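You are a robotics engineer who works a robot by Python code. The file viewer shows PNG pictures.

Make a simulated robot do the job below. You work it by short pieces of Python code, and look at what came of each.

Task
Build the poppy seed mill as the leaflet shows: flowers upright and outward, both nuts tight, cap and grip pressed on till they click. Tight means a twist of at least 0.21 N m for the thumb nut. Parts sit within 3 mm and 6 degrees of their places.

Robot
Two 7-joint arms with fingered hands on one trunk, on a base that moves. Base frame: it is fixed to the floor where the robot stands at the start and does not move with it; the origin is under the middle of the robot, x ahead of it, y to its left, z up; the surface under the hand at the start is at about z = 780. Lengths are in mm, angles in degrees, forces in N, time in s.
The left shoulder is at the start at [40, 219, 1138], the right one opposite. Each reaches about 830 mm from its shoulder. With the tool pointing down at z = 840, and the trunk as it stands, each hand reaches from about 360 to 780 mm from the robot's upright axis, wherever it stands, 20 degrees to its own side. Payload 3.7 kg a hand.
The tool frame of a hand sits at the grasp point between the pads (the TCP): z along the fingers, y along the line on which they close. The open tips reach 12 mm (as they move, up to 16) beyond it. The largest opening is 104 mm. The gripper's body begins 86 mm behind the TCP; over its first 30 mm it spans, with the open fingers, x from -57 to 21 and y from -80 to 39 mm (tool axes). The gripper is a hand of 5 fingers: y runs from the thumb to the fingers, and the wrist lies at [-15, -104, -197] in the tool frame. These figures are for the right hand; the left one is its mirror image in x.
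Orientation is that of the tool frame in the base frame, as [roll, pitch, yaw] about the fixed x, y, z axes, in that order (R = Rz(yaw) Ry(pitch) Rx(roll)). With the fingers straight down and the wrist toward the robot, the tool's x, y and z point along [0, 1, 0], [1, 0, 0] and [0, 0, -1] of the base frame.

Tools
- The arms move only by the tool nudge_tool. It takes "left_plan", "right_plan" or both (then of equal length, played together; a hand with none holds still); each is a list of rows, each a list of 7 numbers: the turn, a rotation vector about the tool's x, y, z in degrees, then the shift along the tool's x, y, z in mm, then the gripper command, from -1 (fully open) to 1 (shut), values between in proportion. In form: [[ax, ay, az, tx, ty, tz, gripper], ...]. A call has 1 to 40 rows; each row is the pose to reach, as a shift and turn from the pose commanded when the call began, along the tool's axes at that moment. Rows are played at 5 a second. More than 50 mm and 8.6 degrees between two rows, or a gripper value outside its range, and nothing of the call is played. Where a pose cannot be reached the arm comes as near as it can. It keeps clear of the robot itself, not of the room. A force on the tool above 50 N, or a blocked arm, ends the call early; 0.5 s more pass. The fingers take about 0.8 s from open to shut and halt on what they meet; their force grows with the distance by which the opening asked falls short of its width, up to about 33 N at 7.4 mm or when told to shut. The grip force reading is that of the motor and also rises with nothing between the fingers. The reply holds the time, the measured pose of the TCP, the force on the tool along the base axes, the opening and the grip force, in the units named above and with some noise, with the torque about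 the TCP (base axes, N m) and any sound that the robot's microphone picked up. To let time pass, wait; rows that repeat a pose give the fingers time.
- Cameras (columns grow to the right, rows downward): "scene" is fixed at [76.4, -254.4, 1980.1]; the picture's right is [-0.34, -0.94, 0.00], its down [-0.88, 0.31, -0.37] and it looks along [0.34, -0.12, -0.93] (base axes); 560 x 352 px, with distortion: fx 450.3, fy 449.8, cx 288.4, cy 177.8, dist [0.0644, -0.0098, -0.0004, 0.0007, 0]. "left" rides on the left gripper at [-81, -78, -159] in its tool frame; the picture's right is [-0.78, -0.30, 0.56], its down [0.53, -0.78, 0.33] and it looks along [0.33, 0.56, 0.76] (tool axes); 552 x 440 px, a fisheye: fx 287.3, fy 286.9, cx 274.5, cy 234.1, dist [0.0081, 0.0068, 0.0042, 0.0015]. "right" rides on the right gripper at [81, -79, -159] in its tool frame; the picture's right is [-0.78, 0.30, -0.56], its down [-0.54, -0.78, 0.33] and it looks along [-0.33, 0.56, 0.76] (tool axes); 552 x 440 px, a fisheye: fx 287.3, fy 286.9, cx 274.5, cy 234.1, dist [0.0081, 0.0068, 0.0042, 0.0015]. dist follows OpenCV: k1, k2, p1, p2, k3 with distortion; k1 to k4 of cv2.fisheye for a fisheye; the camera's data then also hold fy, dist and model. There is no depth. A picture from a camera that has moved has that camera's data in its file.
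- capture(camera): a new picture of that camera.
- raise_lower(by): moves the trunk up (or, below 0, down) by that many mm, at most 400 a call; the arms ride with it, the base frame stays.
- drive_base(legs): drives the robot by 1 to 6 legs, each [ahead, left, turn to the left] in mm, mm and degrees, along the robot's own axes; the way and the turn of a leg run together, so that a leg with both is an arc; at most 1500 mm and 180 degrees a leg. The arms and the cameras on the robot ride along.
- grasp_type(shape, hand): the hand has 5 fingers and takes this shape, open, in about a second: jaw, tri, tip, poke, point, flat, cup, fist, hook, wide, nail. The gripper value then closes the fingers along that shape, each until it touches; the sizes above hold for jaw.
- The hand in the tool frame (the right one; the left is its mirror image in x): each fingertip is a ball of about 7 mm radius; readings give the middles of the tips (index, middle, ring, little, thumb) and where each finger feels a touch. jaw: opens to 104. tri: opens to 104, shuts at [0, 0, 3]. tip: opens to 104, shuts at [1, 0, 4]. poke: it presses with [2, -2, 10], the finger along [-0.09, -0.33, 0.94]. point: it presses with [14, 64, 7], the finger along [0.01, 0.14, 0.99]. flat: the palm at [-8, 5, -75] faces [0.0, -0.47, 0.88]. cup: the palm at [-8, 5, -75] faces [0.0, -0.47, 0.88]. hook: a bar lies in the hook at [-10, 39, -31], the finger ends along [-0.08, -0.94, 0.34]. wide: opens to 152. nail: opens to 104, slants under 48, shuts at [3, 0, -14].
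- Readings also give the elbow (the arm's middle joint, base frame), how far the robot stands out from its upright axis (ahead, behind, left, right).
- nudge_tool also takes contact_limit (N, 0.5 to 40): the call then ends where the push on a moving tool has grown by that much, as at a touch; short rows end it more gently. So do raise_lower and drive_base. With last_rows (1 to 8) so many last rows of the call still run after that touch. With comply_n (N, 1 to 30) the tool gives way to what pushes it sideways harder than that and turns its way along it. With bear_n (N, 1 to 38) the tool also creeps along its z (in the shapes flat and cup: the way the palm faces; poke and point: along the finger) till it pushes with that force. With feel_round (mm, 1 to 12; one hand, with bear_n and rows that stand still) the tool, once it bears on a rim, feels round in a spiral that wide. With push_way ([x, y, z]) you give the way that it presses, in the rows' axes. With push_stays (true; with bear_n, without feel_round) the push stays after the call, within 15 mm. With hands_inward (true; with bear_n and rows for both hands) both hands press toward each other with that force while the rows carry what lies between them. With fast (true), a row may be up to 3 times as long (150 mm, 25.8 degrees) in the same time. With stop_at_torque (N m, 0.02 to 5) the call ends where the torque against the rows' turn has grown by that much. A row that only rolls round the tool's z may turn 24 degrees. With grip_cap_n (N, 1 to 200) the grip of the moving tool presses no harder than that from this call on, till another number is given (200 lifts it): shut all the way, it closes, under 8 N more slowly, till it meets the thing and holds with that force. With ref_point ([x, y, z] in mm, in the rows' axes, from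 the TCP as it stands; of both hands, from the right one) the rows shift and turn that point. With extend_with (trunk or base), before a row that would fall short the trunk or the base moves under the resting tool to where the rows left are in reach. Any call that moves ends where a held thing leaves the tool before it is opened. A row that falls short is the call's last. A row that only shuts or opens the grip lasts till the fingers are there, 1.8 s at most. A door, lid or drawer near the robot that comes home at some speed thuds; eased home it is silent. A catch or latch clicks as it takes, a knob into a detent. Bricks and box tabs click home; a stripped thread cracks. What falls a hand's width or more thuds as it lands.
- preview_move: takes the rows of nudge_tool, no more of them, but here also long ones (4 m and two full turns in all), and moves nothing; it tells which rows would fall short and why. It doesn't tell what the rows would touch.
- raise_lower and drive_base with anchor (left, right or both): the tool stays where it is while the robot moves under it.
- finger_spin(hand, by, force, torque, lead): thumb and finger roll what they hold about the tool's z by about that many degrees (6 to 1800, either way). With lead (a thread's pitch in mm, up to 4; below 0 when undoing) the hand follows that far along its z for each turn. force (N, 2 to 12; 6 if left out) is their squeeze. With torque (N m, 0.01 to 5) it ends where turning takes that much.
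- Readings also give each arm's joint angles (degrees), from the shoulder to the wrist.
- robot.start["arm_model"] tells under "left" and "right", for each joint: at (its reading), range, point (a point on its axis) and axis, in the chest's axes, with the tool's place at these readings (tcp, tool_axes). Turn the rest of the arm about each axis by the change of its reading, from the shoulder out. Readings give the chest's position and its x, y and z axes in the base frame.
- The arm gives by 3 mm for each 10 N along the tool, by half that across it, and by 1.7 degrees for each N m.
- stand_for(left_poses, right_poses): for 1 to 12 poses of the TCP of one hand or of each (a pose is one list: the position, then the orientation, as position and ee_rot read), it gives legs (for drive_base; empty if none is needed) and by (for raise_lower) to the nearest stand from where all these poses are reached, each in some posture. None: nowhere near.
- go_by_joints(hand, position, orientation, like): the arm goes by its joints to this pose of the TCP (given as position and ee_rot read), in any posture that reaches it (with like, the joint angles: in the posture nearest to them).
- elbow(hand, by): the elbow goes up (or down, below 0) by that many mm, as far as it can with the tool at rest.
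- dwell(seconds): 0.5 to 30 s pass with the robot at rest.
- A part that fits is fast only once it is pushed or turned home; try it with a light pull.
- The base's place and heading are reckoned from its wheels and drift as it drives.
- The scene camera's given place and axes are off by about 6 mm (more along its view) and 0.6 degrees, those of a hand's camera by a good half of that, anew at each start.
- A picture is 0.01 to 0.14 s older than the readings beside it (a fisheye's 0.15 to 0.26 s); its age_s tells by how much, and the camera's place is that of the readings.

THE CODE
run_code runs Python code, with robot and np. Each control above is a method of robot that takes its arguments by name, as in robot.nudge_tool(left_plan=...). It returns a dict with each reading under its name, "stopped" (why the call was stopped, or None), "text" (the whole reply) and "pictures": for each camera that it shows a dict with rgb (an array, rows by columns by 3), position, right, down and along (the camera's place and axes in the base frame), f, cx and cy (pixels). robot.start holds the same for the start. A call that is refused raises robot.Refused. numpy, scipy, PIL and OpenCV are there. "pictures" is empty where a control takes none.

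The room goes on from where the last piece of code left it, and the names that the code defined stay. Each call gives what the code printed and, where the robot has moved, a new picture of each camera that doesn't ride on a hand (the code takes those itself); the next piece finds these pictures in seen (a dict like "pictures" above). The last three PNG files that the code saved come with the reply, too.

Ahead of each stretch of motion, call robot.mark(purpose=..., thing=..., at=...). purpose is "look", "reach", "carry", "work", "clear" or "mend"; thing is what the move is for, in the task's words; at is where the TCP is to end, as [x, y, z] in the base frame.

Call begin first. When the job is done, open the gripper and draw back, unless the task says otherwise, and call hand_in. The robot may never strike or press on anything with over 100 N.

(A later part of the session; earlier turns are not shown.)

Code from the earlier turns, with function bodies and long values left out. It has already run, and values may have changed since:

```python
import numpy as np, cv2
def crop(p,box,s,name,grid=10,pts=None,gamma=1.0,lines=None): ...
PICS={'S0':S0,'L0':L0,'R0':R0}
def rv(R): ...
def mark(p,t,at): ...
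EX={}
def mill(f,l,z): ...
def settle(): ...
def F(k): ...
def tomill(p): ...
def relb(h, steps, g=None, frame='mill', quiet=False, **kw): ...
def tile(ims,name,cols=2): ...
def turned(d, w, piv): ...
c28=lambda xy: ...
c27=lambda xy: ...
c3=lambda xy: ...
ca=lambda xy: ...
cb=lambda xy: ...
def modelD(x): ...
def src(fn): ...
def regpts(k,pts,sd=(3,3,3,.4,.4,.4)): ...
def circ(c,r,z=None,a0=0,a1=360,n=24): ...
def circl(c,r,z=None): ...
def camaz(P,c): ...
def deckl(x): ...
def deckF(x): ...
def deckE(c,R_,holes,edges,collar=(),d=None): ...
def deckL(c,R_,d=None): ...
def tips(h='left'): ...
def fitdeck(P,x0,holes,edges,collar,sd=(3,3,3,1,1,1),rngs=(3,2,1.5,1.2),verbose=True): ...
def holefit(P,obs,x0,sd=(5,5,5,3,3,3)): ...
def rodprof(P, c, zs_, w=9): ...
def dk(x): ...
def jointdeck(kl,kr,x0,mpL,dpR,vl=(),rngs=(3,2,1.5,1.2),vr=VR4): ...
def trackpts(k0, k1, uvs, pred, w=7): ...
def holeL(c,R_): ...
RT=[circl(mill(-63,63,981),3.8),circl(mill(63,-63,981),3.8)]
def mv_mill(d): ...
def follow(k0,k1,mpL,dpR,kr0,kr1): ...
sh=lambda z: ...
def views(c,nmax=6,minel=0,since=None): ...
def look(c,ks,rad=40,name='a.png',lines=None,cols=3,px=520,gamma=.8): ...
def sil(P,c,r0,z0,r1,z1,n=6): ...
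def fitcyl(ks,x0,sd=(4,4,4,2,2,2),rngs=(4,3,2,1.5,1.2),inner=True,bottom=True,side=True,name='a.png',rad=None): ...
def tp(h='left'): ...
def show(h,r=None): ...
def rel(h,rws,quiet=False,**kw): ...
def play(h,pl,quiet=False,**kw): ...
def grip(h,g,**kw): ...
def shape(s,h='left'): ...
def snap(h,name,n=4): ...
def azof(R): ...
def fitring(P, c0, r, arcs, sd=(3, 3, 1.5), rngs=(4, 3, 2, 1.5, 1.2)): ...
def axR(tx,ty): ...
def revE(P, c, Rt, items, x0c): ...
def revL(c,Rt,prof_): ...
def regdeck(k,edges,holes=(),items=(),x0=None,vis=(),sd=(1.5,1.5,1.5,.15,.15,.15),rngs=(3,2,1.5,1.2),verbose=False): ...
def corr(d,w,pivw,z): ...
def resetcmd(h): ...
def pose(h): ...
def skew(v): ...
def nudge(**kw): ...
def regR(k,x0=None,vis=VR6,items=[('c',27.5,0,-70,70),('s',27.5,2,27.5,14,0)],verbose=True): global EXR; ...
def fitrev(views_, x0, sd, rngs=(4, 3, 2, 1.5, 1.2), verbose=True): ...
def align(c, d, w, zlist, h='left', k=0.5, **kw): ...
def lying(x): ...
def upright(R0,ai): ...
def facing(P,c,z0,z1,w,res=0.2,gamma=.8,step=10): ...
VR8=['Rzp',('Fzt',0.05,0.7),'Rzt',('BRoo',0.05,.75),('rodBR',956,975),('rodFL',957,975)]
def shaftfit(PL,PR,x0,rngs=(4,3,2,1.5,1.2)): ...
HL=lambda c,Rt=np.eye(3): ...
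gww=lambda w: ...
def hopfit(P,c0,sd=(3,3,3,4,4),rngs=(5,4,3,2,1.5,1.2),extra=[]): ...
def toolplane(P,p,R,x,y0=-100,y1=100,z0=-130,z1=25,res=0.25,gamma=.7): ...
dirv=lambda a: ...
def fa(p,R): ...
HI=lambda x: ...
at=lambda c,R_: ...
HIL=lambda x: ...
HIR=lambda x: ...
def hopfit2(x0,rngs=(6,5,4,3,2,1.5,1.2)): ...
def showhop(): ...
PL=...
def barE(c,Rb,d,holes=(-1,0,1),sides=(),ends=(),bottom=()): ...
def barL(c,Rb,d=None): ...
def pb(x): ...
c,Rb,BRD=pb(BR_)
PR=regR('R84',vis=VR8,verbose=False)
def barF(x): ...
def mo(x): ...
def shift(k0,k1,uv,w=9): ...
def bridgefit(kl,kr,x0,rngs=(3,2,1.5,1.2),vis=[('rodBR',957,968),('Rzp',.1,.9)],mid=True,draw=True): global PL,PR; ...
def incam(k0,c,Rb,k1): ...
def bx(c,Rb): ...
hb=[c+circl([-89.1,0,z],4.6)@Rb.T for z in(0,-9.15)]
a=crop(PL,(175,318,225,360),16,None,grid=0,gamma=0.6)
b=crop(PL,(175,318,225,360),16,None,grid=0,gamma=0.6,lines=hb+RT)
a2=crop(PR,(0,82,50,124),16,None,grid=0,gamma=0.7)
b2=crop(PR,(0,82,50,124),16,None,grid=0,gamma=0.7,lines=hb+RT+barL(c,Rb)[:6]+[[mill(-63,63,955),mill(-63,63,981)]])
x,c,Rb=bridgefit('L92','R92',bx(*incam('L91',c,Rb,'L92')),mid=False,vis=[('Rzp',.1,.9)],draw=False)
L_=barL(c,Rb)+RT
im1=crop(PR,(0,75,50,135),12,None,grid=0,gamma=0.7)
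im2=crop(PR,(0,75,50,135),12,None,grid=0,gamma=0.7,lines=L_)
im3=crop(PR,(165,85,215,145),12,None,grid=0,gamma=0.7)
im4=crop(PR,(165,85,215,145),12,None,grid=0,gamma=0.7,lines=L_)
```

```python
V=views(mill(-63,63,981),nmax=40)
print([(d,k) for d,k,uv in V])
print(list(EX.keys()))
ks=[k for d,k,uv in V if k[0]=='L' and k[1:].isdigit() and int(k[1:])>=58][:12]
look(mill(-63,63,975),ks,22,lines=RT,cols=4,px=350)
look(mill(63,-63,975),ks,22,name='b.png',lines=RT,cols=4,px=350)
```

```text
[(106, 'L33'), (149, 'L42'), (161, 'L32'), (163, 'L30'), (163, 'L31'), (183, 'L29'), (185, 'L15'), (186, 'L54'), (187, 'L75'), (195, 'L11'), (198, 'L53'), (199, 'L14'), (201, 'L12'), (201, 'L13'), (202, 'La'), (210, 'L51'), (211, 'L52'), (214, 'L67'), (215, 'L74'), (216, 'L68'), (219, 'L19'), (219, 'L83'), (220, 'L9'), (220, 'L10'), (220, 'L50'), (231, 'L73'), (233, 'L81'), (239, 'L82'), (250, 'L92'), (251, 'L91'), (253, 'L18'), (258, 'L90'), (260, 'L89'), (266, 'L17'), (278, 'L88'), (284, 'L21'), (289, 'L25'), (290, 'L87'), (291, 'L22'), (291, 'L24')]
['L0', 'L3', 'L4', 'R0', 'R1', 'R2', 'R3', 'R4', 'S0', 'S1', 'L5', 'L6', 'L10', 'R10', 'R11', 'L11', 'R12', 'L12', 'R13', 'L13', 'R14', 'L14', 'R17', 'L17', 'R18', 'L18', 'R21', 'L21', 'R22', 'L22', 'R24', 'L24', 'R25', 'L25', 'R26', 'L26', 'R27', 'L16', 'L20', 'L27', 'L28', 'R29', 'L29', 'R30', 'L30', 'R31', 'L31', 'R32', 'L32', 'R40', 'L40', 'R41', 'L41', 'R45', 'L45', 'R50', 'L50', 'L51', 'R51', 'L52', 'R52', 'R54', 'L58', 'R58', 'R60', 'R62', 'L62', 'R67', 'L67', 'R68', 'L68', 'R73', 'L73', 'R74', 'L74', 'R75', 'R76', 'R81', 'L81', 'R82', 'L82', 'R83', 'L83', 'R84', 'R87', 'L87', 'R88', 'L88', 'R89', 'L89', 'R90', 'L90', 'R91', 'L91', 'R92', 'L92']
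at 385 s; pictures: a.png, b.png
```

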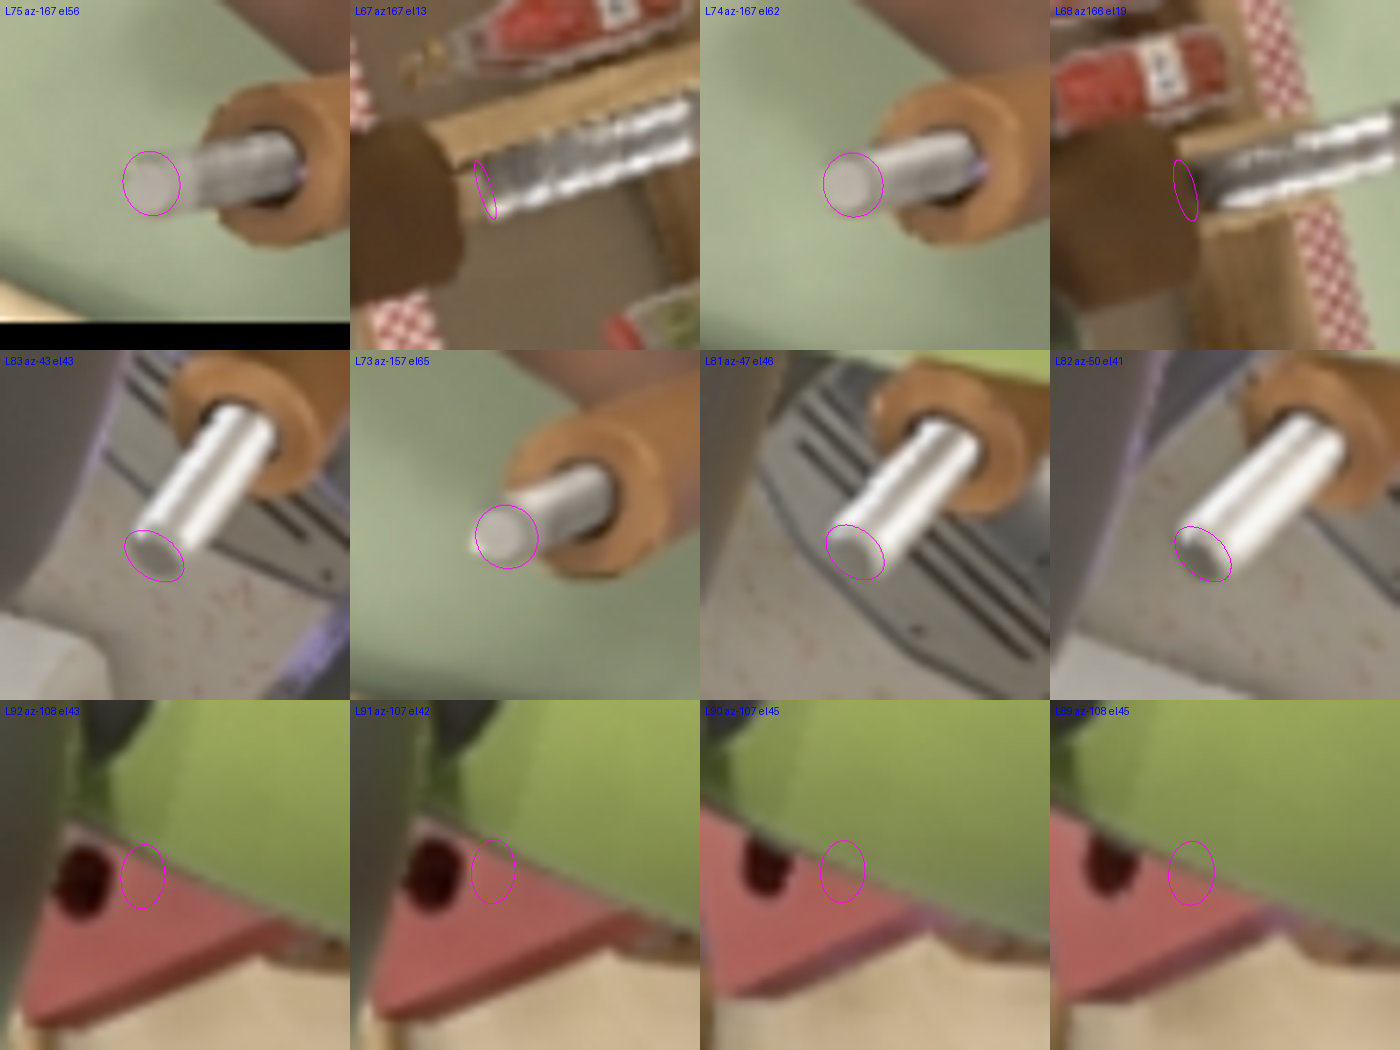

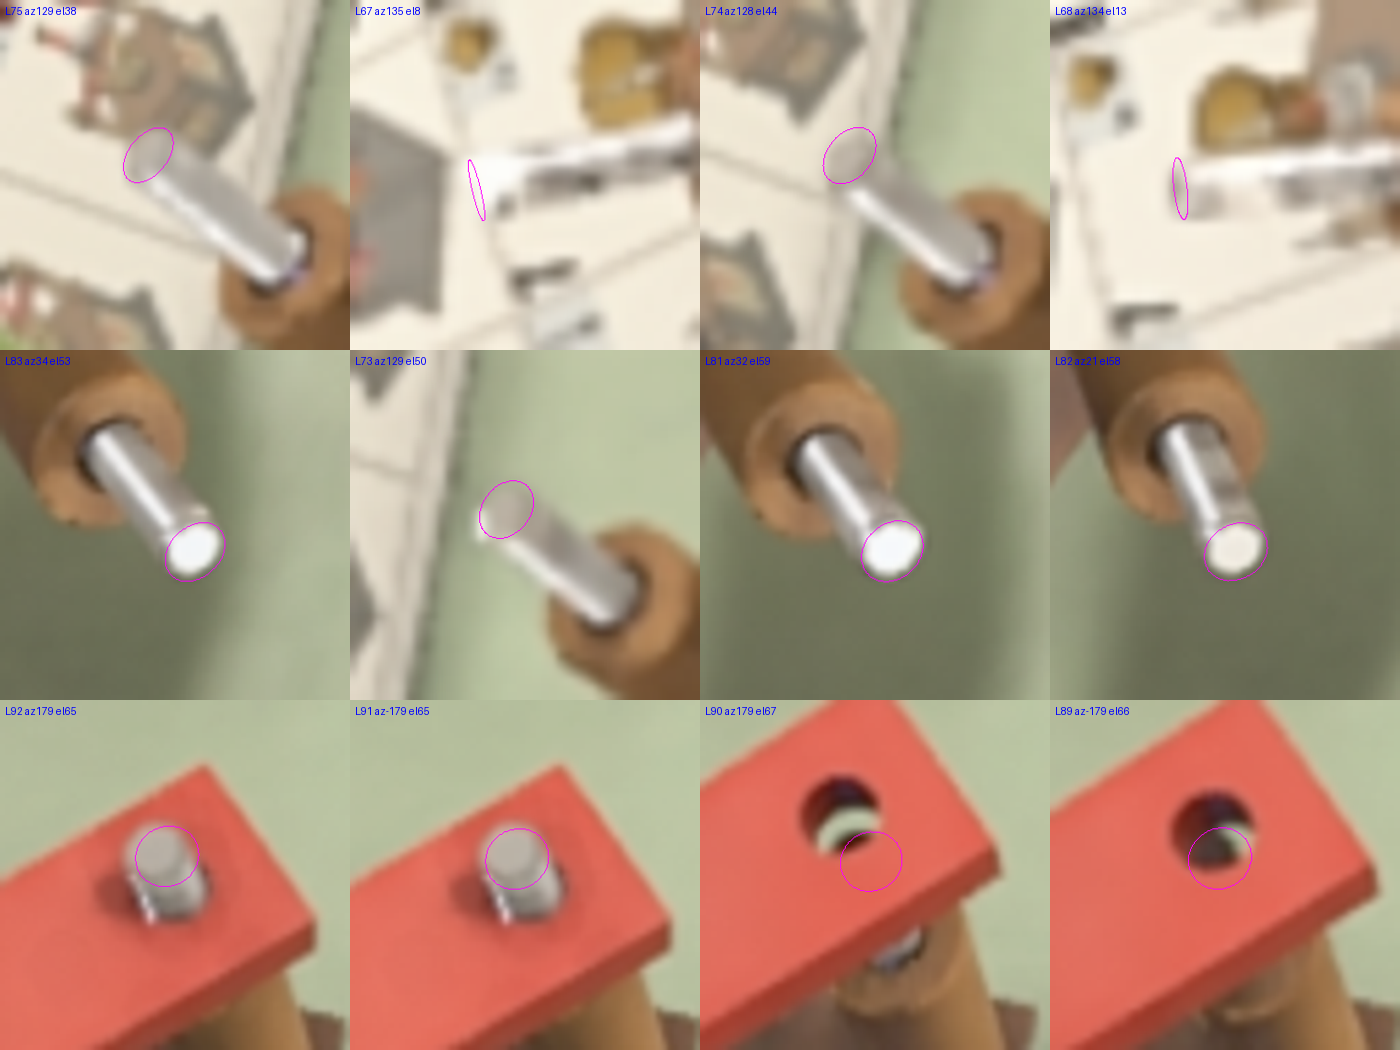

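```python
def prog(c,d,w,n,h='left',k=0.0,extra=(),**kw):
    # progressive shift d (mill axes) and turn w about the pivot c
    p0,R0_=tp(h);pc,Rc=pose(h);e=k*mv_mill(p0-pc);pv=mv_mill(c-p0);d=np.array(d,float);w=np.array(w,float)
    rows=[list(np.array(turned(d*t,w*t,pv))+[e[0],e[1],0,0,0,0]) for t in np.linspace(0,1,n+1)[1:]]
    rows+=[list(np.array(rows[-1])+[0,0,z,0,0,0]) for z in extra]
    r=relb(h,rows,**kw);p1,R1_=tp(h);c1=p1+R1_@R0_.T@(c-p0);print('pivot now',tomill(c1),'turned',mv_mill(rv(R1_@R0_.T)));return r,c1
cBR=c+Rb@[89.1,0,-4.5]
mark('mend','red bridge',tp('left')[0]+[0,0,7])
r,c1=prog(cBR,[0,0,13.9],[-2.83,-2.83,-1.1],5,contact_limit=6)
settle();snap('left','L93');snap('right','R93')
x,c,Rb=bridgefit('L93','R93',bx(*incam('L92',c,Rb,'L93')),mid=False,vis=[('Rzp',.1,.9)],draw=False)
def bview():
    L_=barL(c,Rb)+RT
    im1=crop(PR,(0,60,230,150),6,None,grid=0,gamma=0.7);im2=crop(PR,(0,60,230,150),6,None,grid=0,gamma=0.7,lines=L_);tile([im1,im2],'b.png',1)
    crop(PL,(170,170,450,380),5,'a.png',grid=0,gamma=0.7,lines=L_)
bview();show('left')
```

```text
t 386.1 stop  | left [ 410.8 -473.6  993.2] mill [-0.5  2.6] F [-0.3, -0.6, -1.7] T [0.01, -0.01, -0.01] w 18.4 gf 14.3
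    left_touch : [[-8.9, 12.2, 5.2], [9.7, 12.1, 4.0], None, None, [0.1, -14.1, 2.6]]
pivot now [ 62.62 -60.86 978.57] turned [-2.87 -2.76 -1.32]
x [  0.45   0.91 991.47   0.63  -0.41   2.57   0.23  -0.85   1.03  -0.09  -0.11   0.07] sd [0.34 0.29 0.3  0.19 0.86 0.2  0.62 0.78 0.51 0.16 0.1  0.12]
  edge res ['0.3/0.5/12', '-0.1/0.2/12', '0.8/0.9/10', '0.2/0.3/5', '0.3/0.3/12', '0.5/0.1/2', '-0.3/0.1/4', '0.9/0.2/3', '-0.4/0.6/7', '0.2/0.7/7', '-0.2/0.2/5', '-0.1/0.2/12', '-0.4/0.6/12', '-0.1/0.2/14', '0.0/0.1/14']
FL hole bottom - rod top [-0.51  0.4   5.32]
BR hole bottom - rod top [ 0.73  1.9  -2.66]
t 386.6 stop  | left [ 410.9 -473.8  993.2] mill [-0.3  2.5] F [-0.17, -0.08, -1.31] T [0.04, 0.01, 0.01] w 18.4 gf 14.2
    left_touch : [[-8.8, 11.8, 4.2], [8.5, 11.7, 4.7], None, None, [0.1, -13.7, 2.9]]
at 387 s; pictures: scene, b.png, a.png
```

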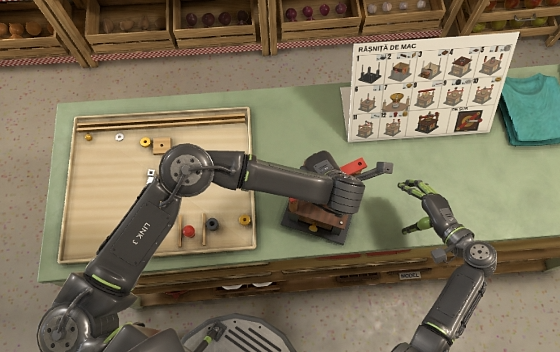

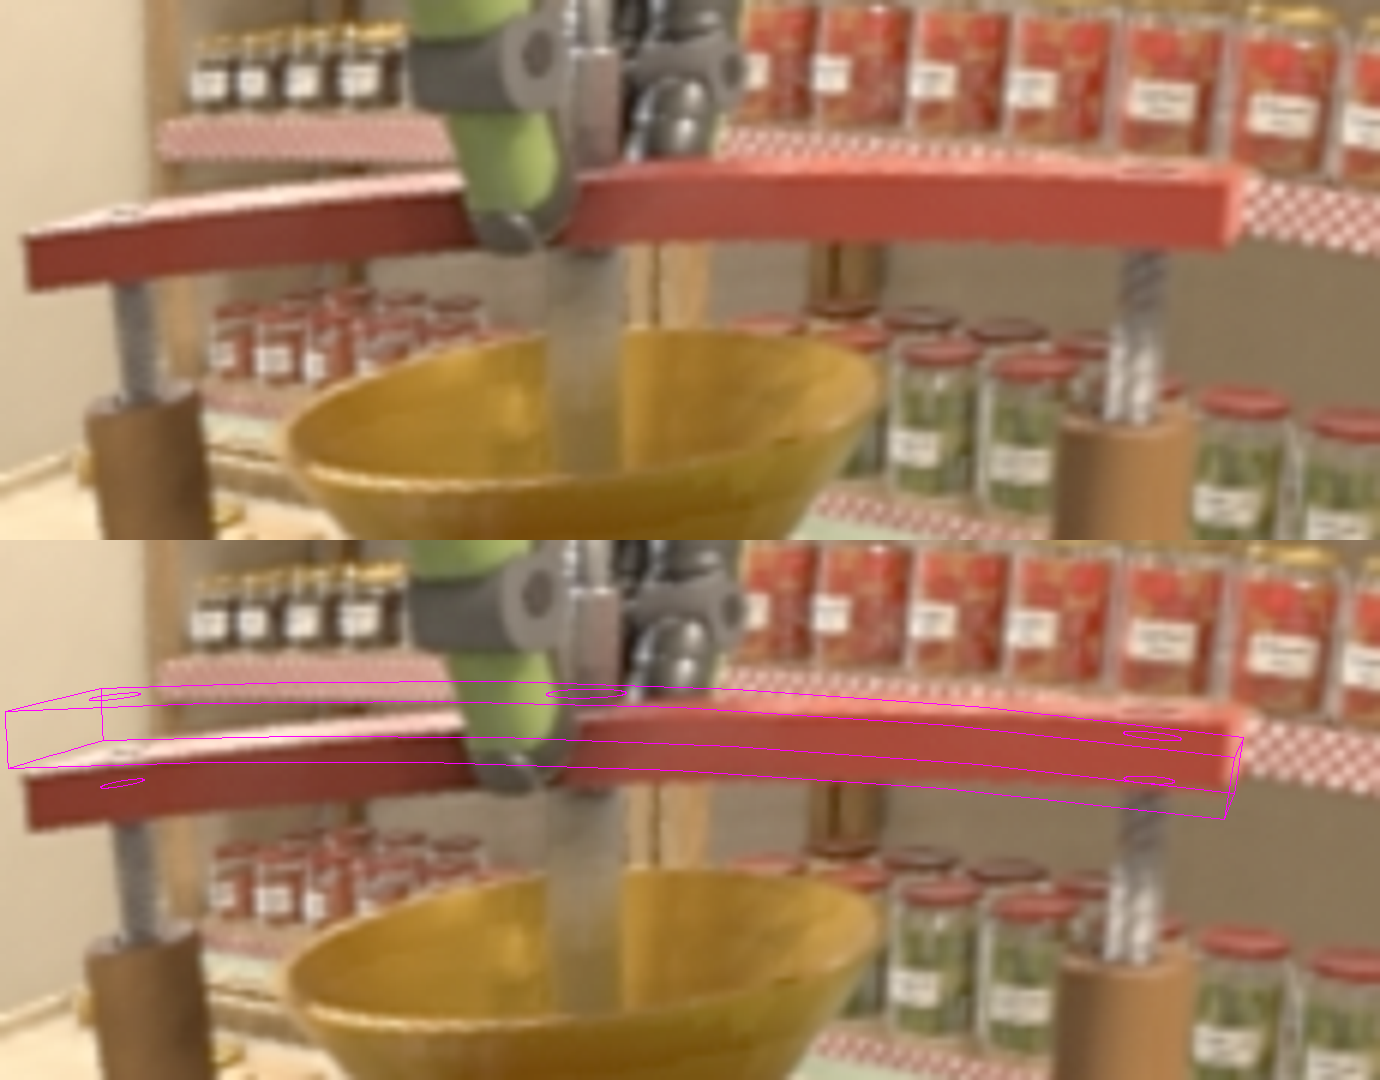

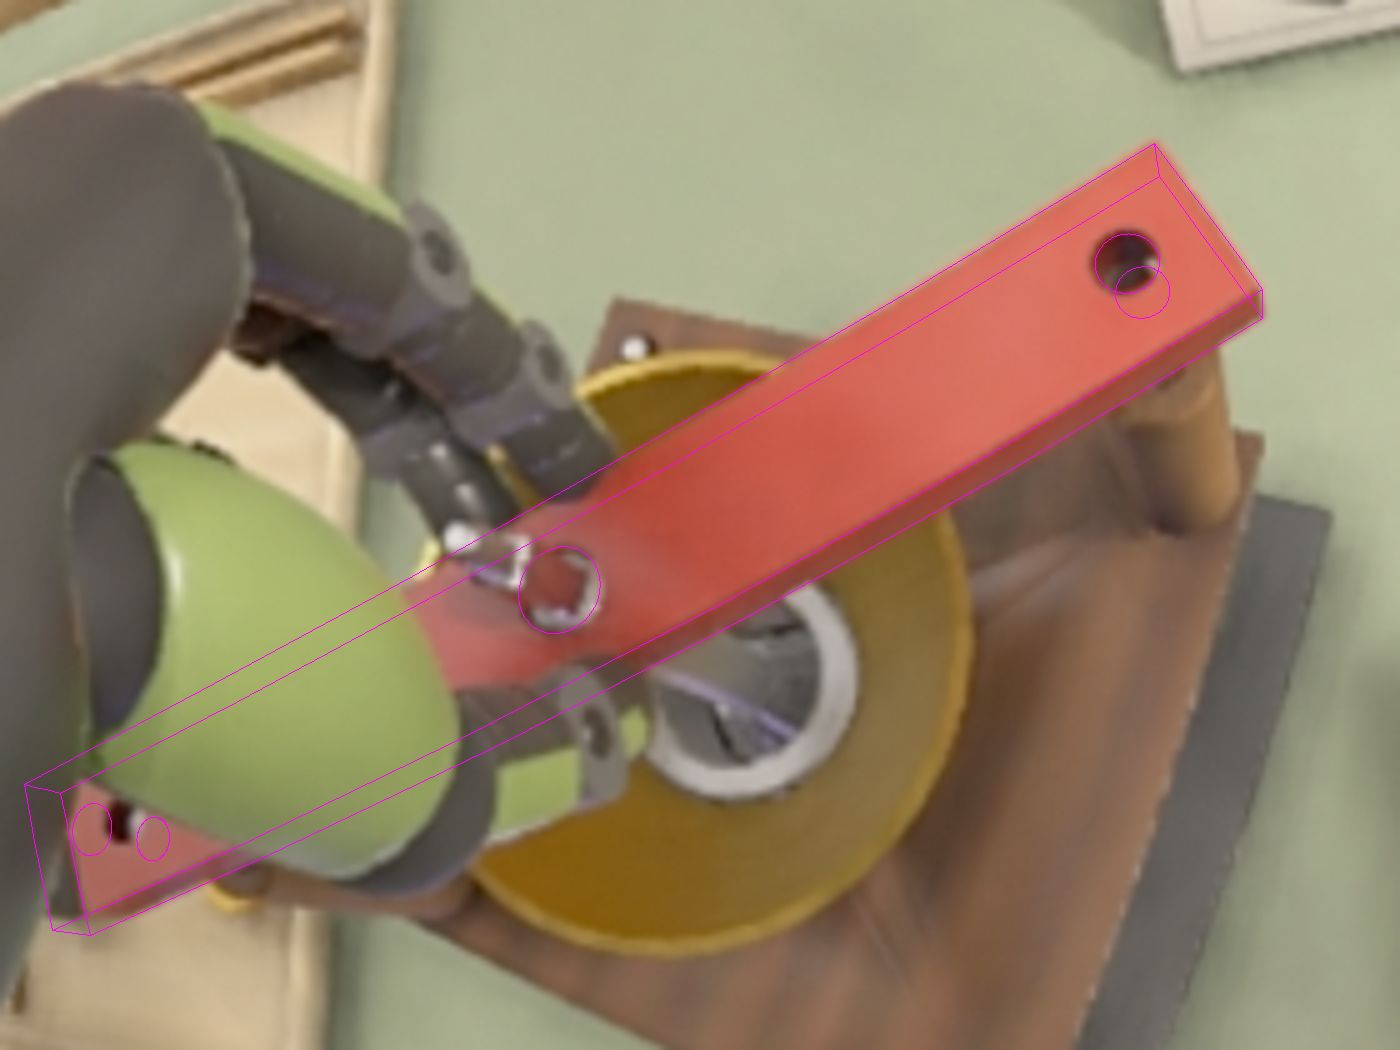

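```python
x,c,Rb=bridgefit('L93','R93',[0.5,0.8,987.5,0.3,0,-2.5],mid=False,vis=[('Rzp',.1,.9)],draw=False,rngs=(4,3,2,1.5,1.2))
bview()
L_=barL(c,Rb)+RT
im1=crop(PL,(375,200,420,245),14,None,grid=0,gamma=0.6);im2=crop(PL,(375,200,420,245),14,None,grid=0,gamma=0.6,lines=L_)
im3=crop(PR,(168,75,213,120),14,None,grid=0,gamma=0.7);im4=crop(PR,(168,75,213,120),14,None,grid=0,gamma=0.7,lines=L_)
tile([im1,im2,im3,im4],'a.png',2)
```

```text
x [ -0.29   2.66 987.82  -0.95  -0.83  -1.89  -0.61   0.55   1.73   0.03   0.03  -0.16] sd [0.32 0.28 0.22 0.16 0.81 0.11 0.63 0.79 0.44 0.16 0.1  0.13]
  edge res ['0.2/0.3/12', '-0.0/0.2/12', '0.2/0.4/12', '-0.0/0.1/5', '0.0/0.3/12', '-0.1/0.3/4', '-0.0/0.3/5', '-0.0/0.5/6', '0.0/0.2/10', '0.0/0.2/10', '1.0/0.0/4', '-0.0/0.2/12', '-0.4/0.6/12', '-0.0/0.2/14', '-0.0/0.1/14']
FL hole bottom - rod top [ 0.89  3.34 -5.26]
BR hole bottom - rod top [-1.24  1.37  0.6 ]
at 387 s; pictures: b.png, a.png
```

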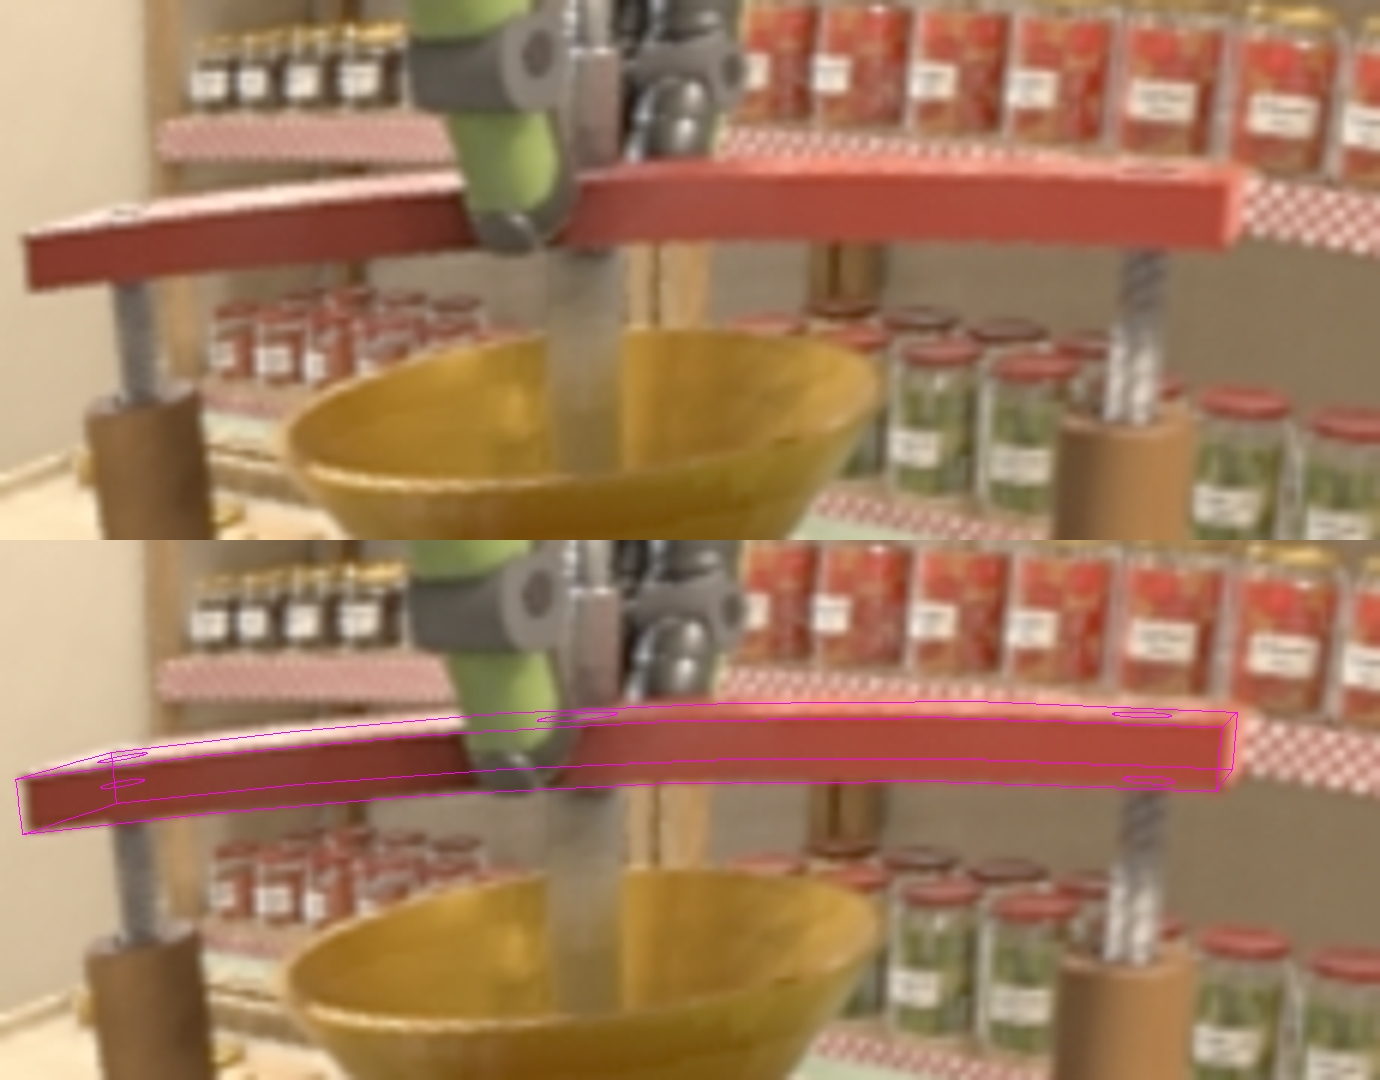

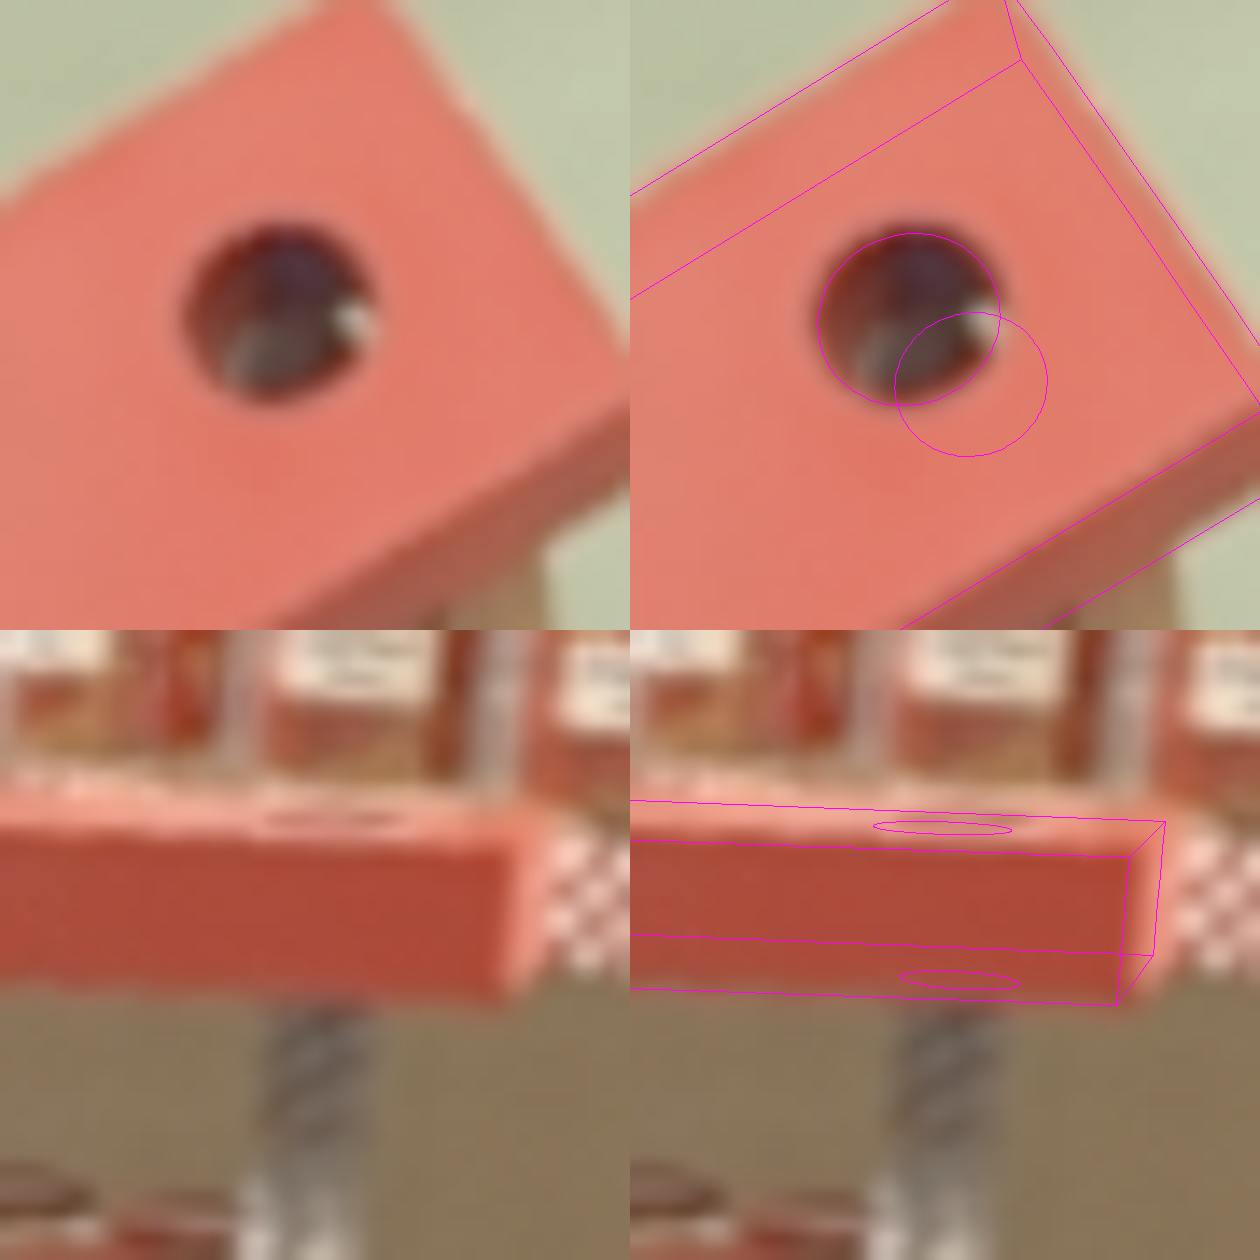

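```python
mark('carry','red bridge',tp('left')[0]+[0,0,-24])
cFL=mill(-63,63,980)
r,c1=prog(cFL,[0,0,-1.5],[1.35,1.35,0],3,extra=(-2,-4,-6,-8),contact_limit=3)
settle();snap('left','L94');snap('right','R94')
PR=regR('R94',vis=VR8,verbose=False)
crop(PR,(0,60,230,170),6,'b.png',grid=0,gamma=0.7);crop(F('L94'),(170,170,450,380),4,'a.png',grid=0,gamma=0.7);show('left')
```

```text
t 388.3 stop  | left [ 411.1 -473.   980.2] mill [-0.6  3.2] F [-1.2, -1.1, -1.5] T [0.0, -0.02, 0.0] w 18.2 gf 13.4
    left_touch : [[-9.4, 11.0, 4.7], [8.6, 12.4, 3.8], None, None, [-0.2, -13.7, 2.8]]
pivot now [-63.84  63.79 969.84] turned [1.47 1.2  0.23]
t 388.9 stop  | left [ 411.  -473.1  980.5] mill [-0.7  3.1] F [-0.77, -0.26, -1.39] T [0.01, 0.0, 0.01] w 18.2 gf 14.2
    left_touch : [[-8.7, 11.8, 4.6], [9.0, 12.1, 4.3], None, None, [-0.6, -13.0, 2.5]]
at 389 s; pictures: scene, b.png, a.png
```

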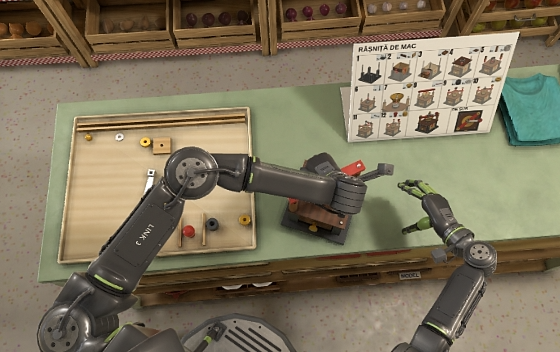

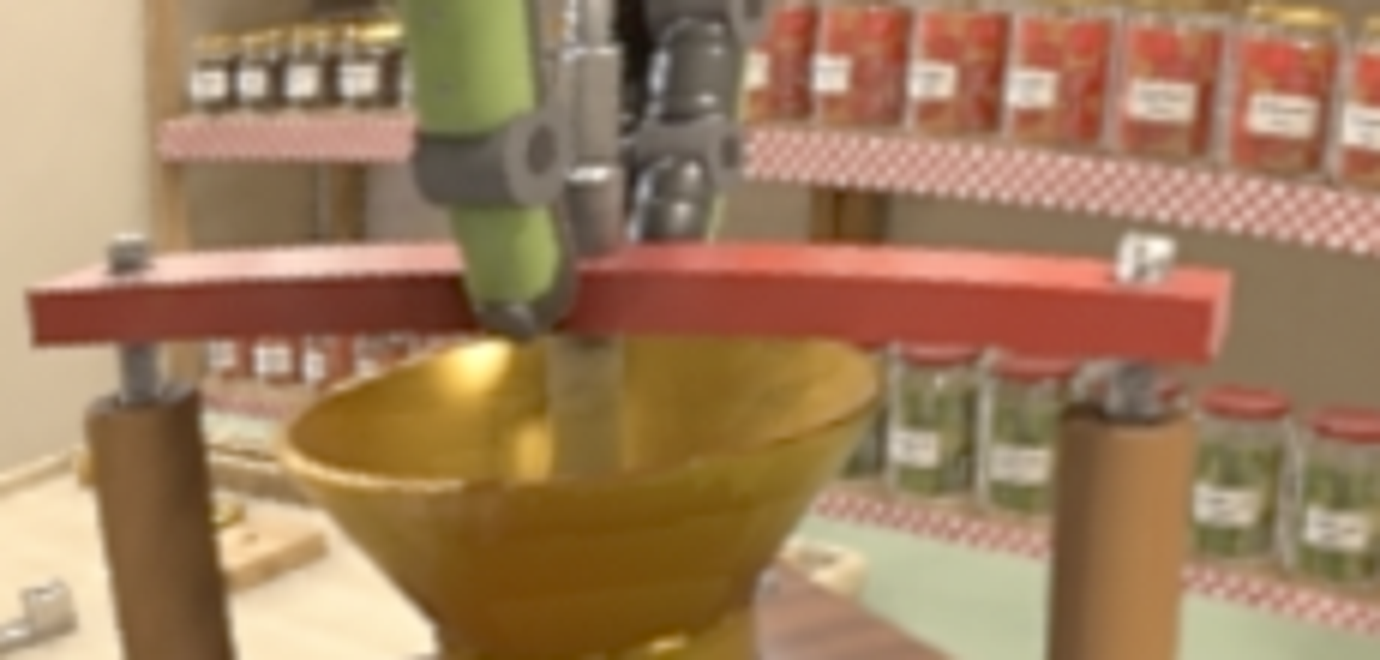

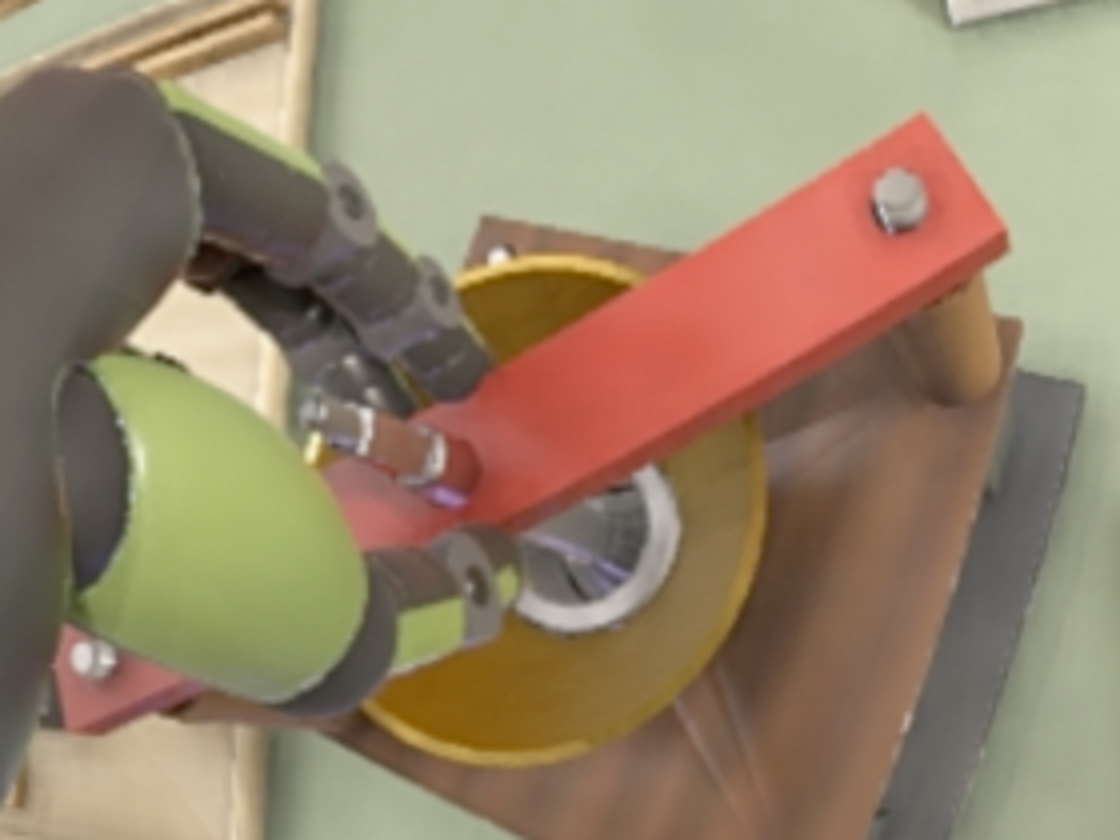

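```python
r=relb('left',[[0,-0.4,z] for z in(-2.5,-5,-7.5,-9.5,-11,-12.5,-14,-15.5)],contact_limit=4)
settle();snap('left','L95');snap('right','R95')
PR=regR('R95',vis=VR8,verbose=False)
crop(PR,(0,60,230,170),6,'b.png',grid=0,gamma=0.7);crop(F('L95'),(170,170,450,380),4,'a.png',grid=0,gamma=0.7);show('left')
```

```text
t 391.1 stop stopped in row 8 (left hand): the force on the tool changed by as much | left [ 411.2 -474.2  967.4] mill [0.2 2.3] F [0.6, -0.2, 1.4] T [0.01, 0.01, 0.05] w 18.5 gf 13.8
    left_touch : [[-10.4, 11.3, 3.9], [9.4, 10.6, 4.2], None, None, [-0.1, -15.2, 2.6]]
t 391.6 stop  | left [ 410.9 -474.3  967.5] mill [0.1 2. ] F [1.24, 0.38, 0.71] T [0.01, -0.06, 0.07] w 18.5 gf 14.2
    left_touch : [[-10.1, 12.3, 3.4], [9.9, 11.3, 3.8], None, None, [-0.4, -15.0, 3.3]]
at 392 s; pictures: scene, b.png, a.png
```

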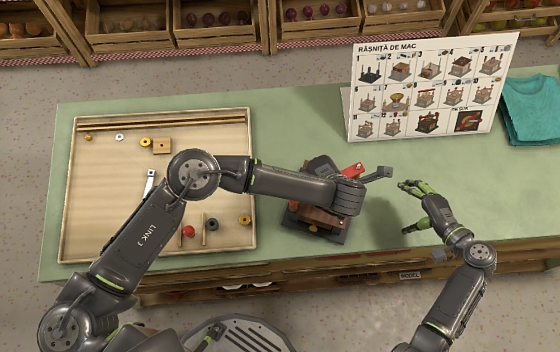

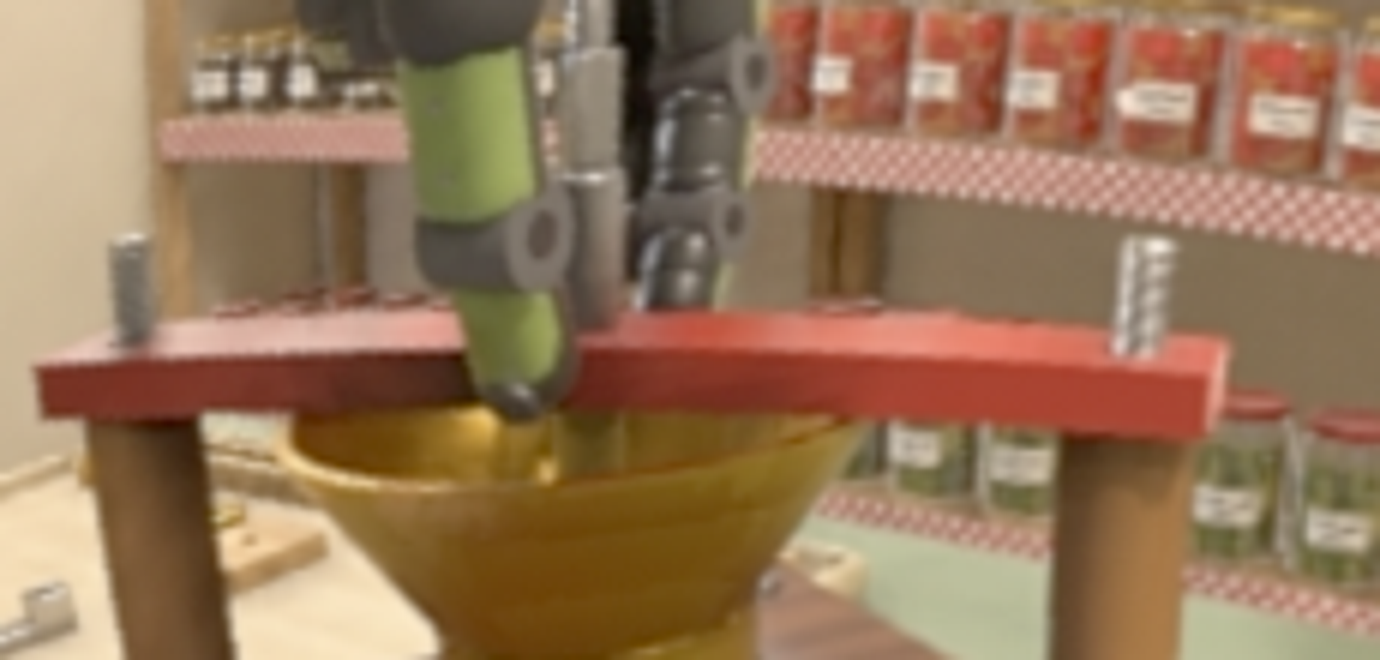

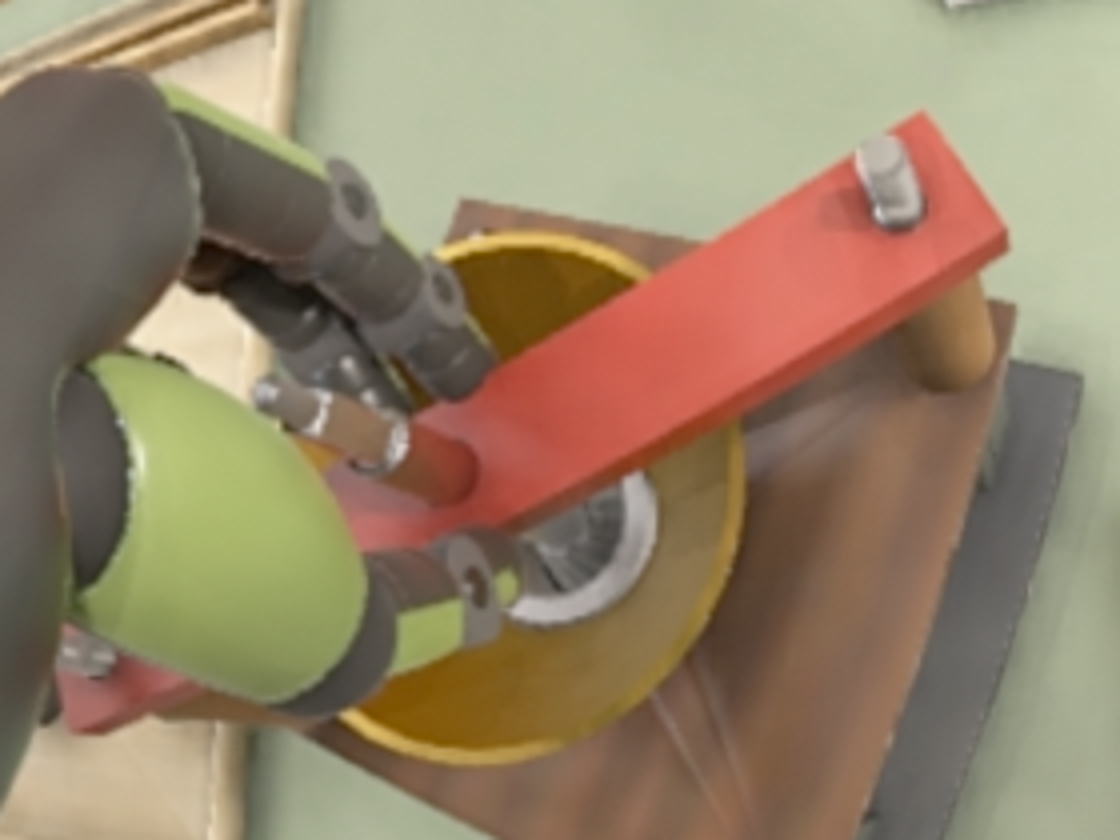

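```python
cb=np.array([453.4,-174,800])
V=views(cb,nmax=12);print([(d,k) for d,k,uv in V])
look(cb,[k for d,k,uv in V][:8],45,cols=4,px=380)
P=F('L95');crop(P,(330,0,552,200),6,'b.png',grid=0,gamma=1.3)
print([ (d,k) for d,k,uv in views(np.array([517.9,-55.1,788.6]),nmax=10)])
print([ (d,k) for d,k,uv in views(np.array([805.6,10.2,789.1]),nmax=10)])
```

```text
[(194, 'L57'), (195, 'L56'), (326, 'L84'), (332, 'L86'), (333, 'L85'), (378, 'L79'), (382, 'L67'), (392, 'L68'), (394, 'L80'), (404, 'L43'), (408, 'L40'), (409, 'L41')]
[(231, 'L46'), (255, 'L65'), (274, 'L64'), (283, 'L66'), (327, 'L84'), (334, 'L85'), (334, 'L86'), (381, 'L79'), (398, 'L80'), (416, 'L78')]
[(244, 'L35'), (255, 'L37'), (262, 'L38'), (268, 'L36'), (278, 'L28'), (280, 'L39'), (289, 'L34'), (297, 'L47'), (297, 'L49'), (306, 'L60')]
at 392 s; pictures: a.png, b.png
```

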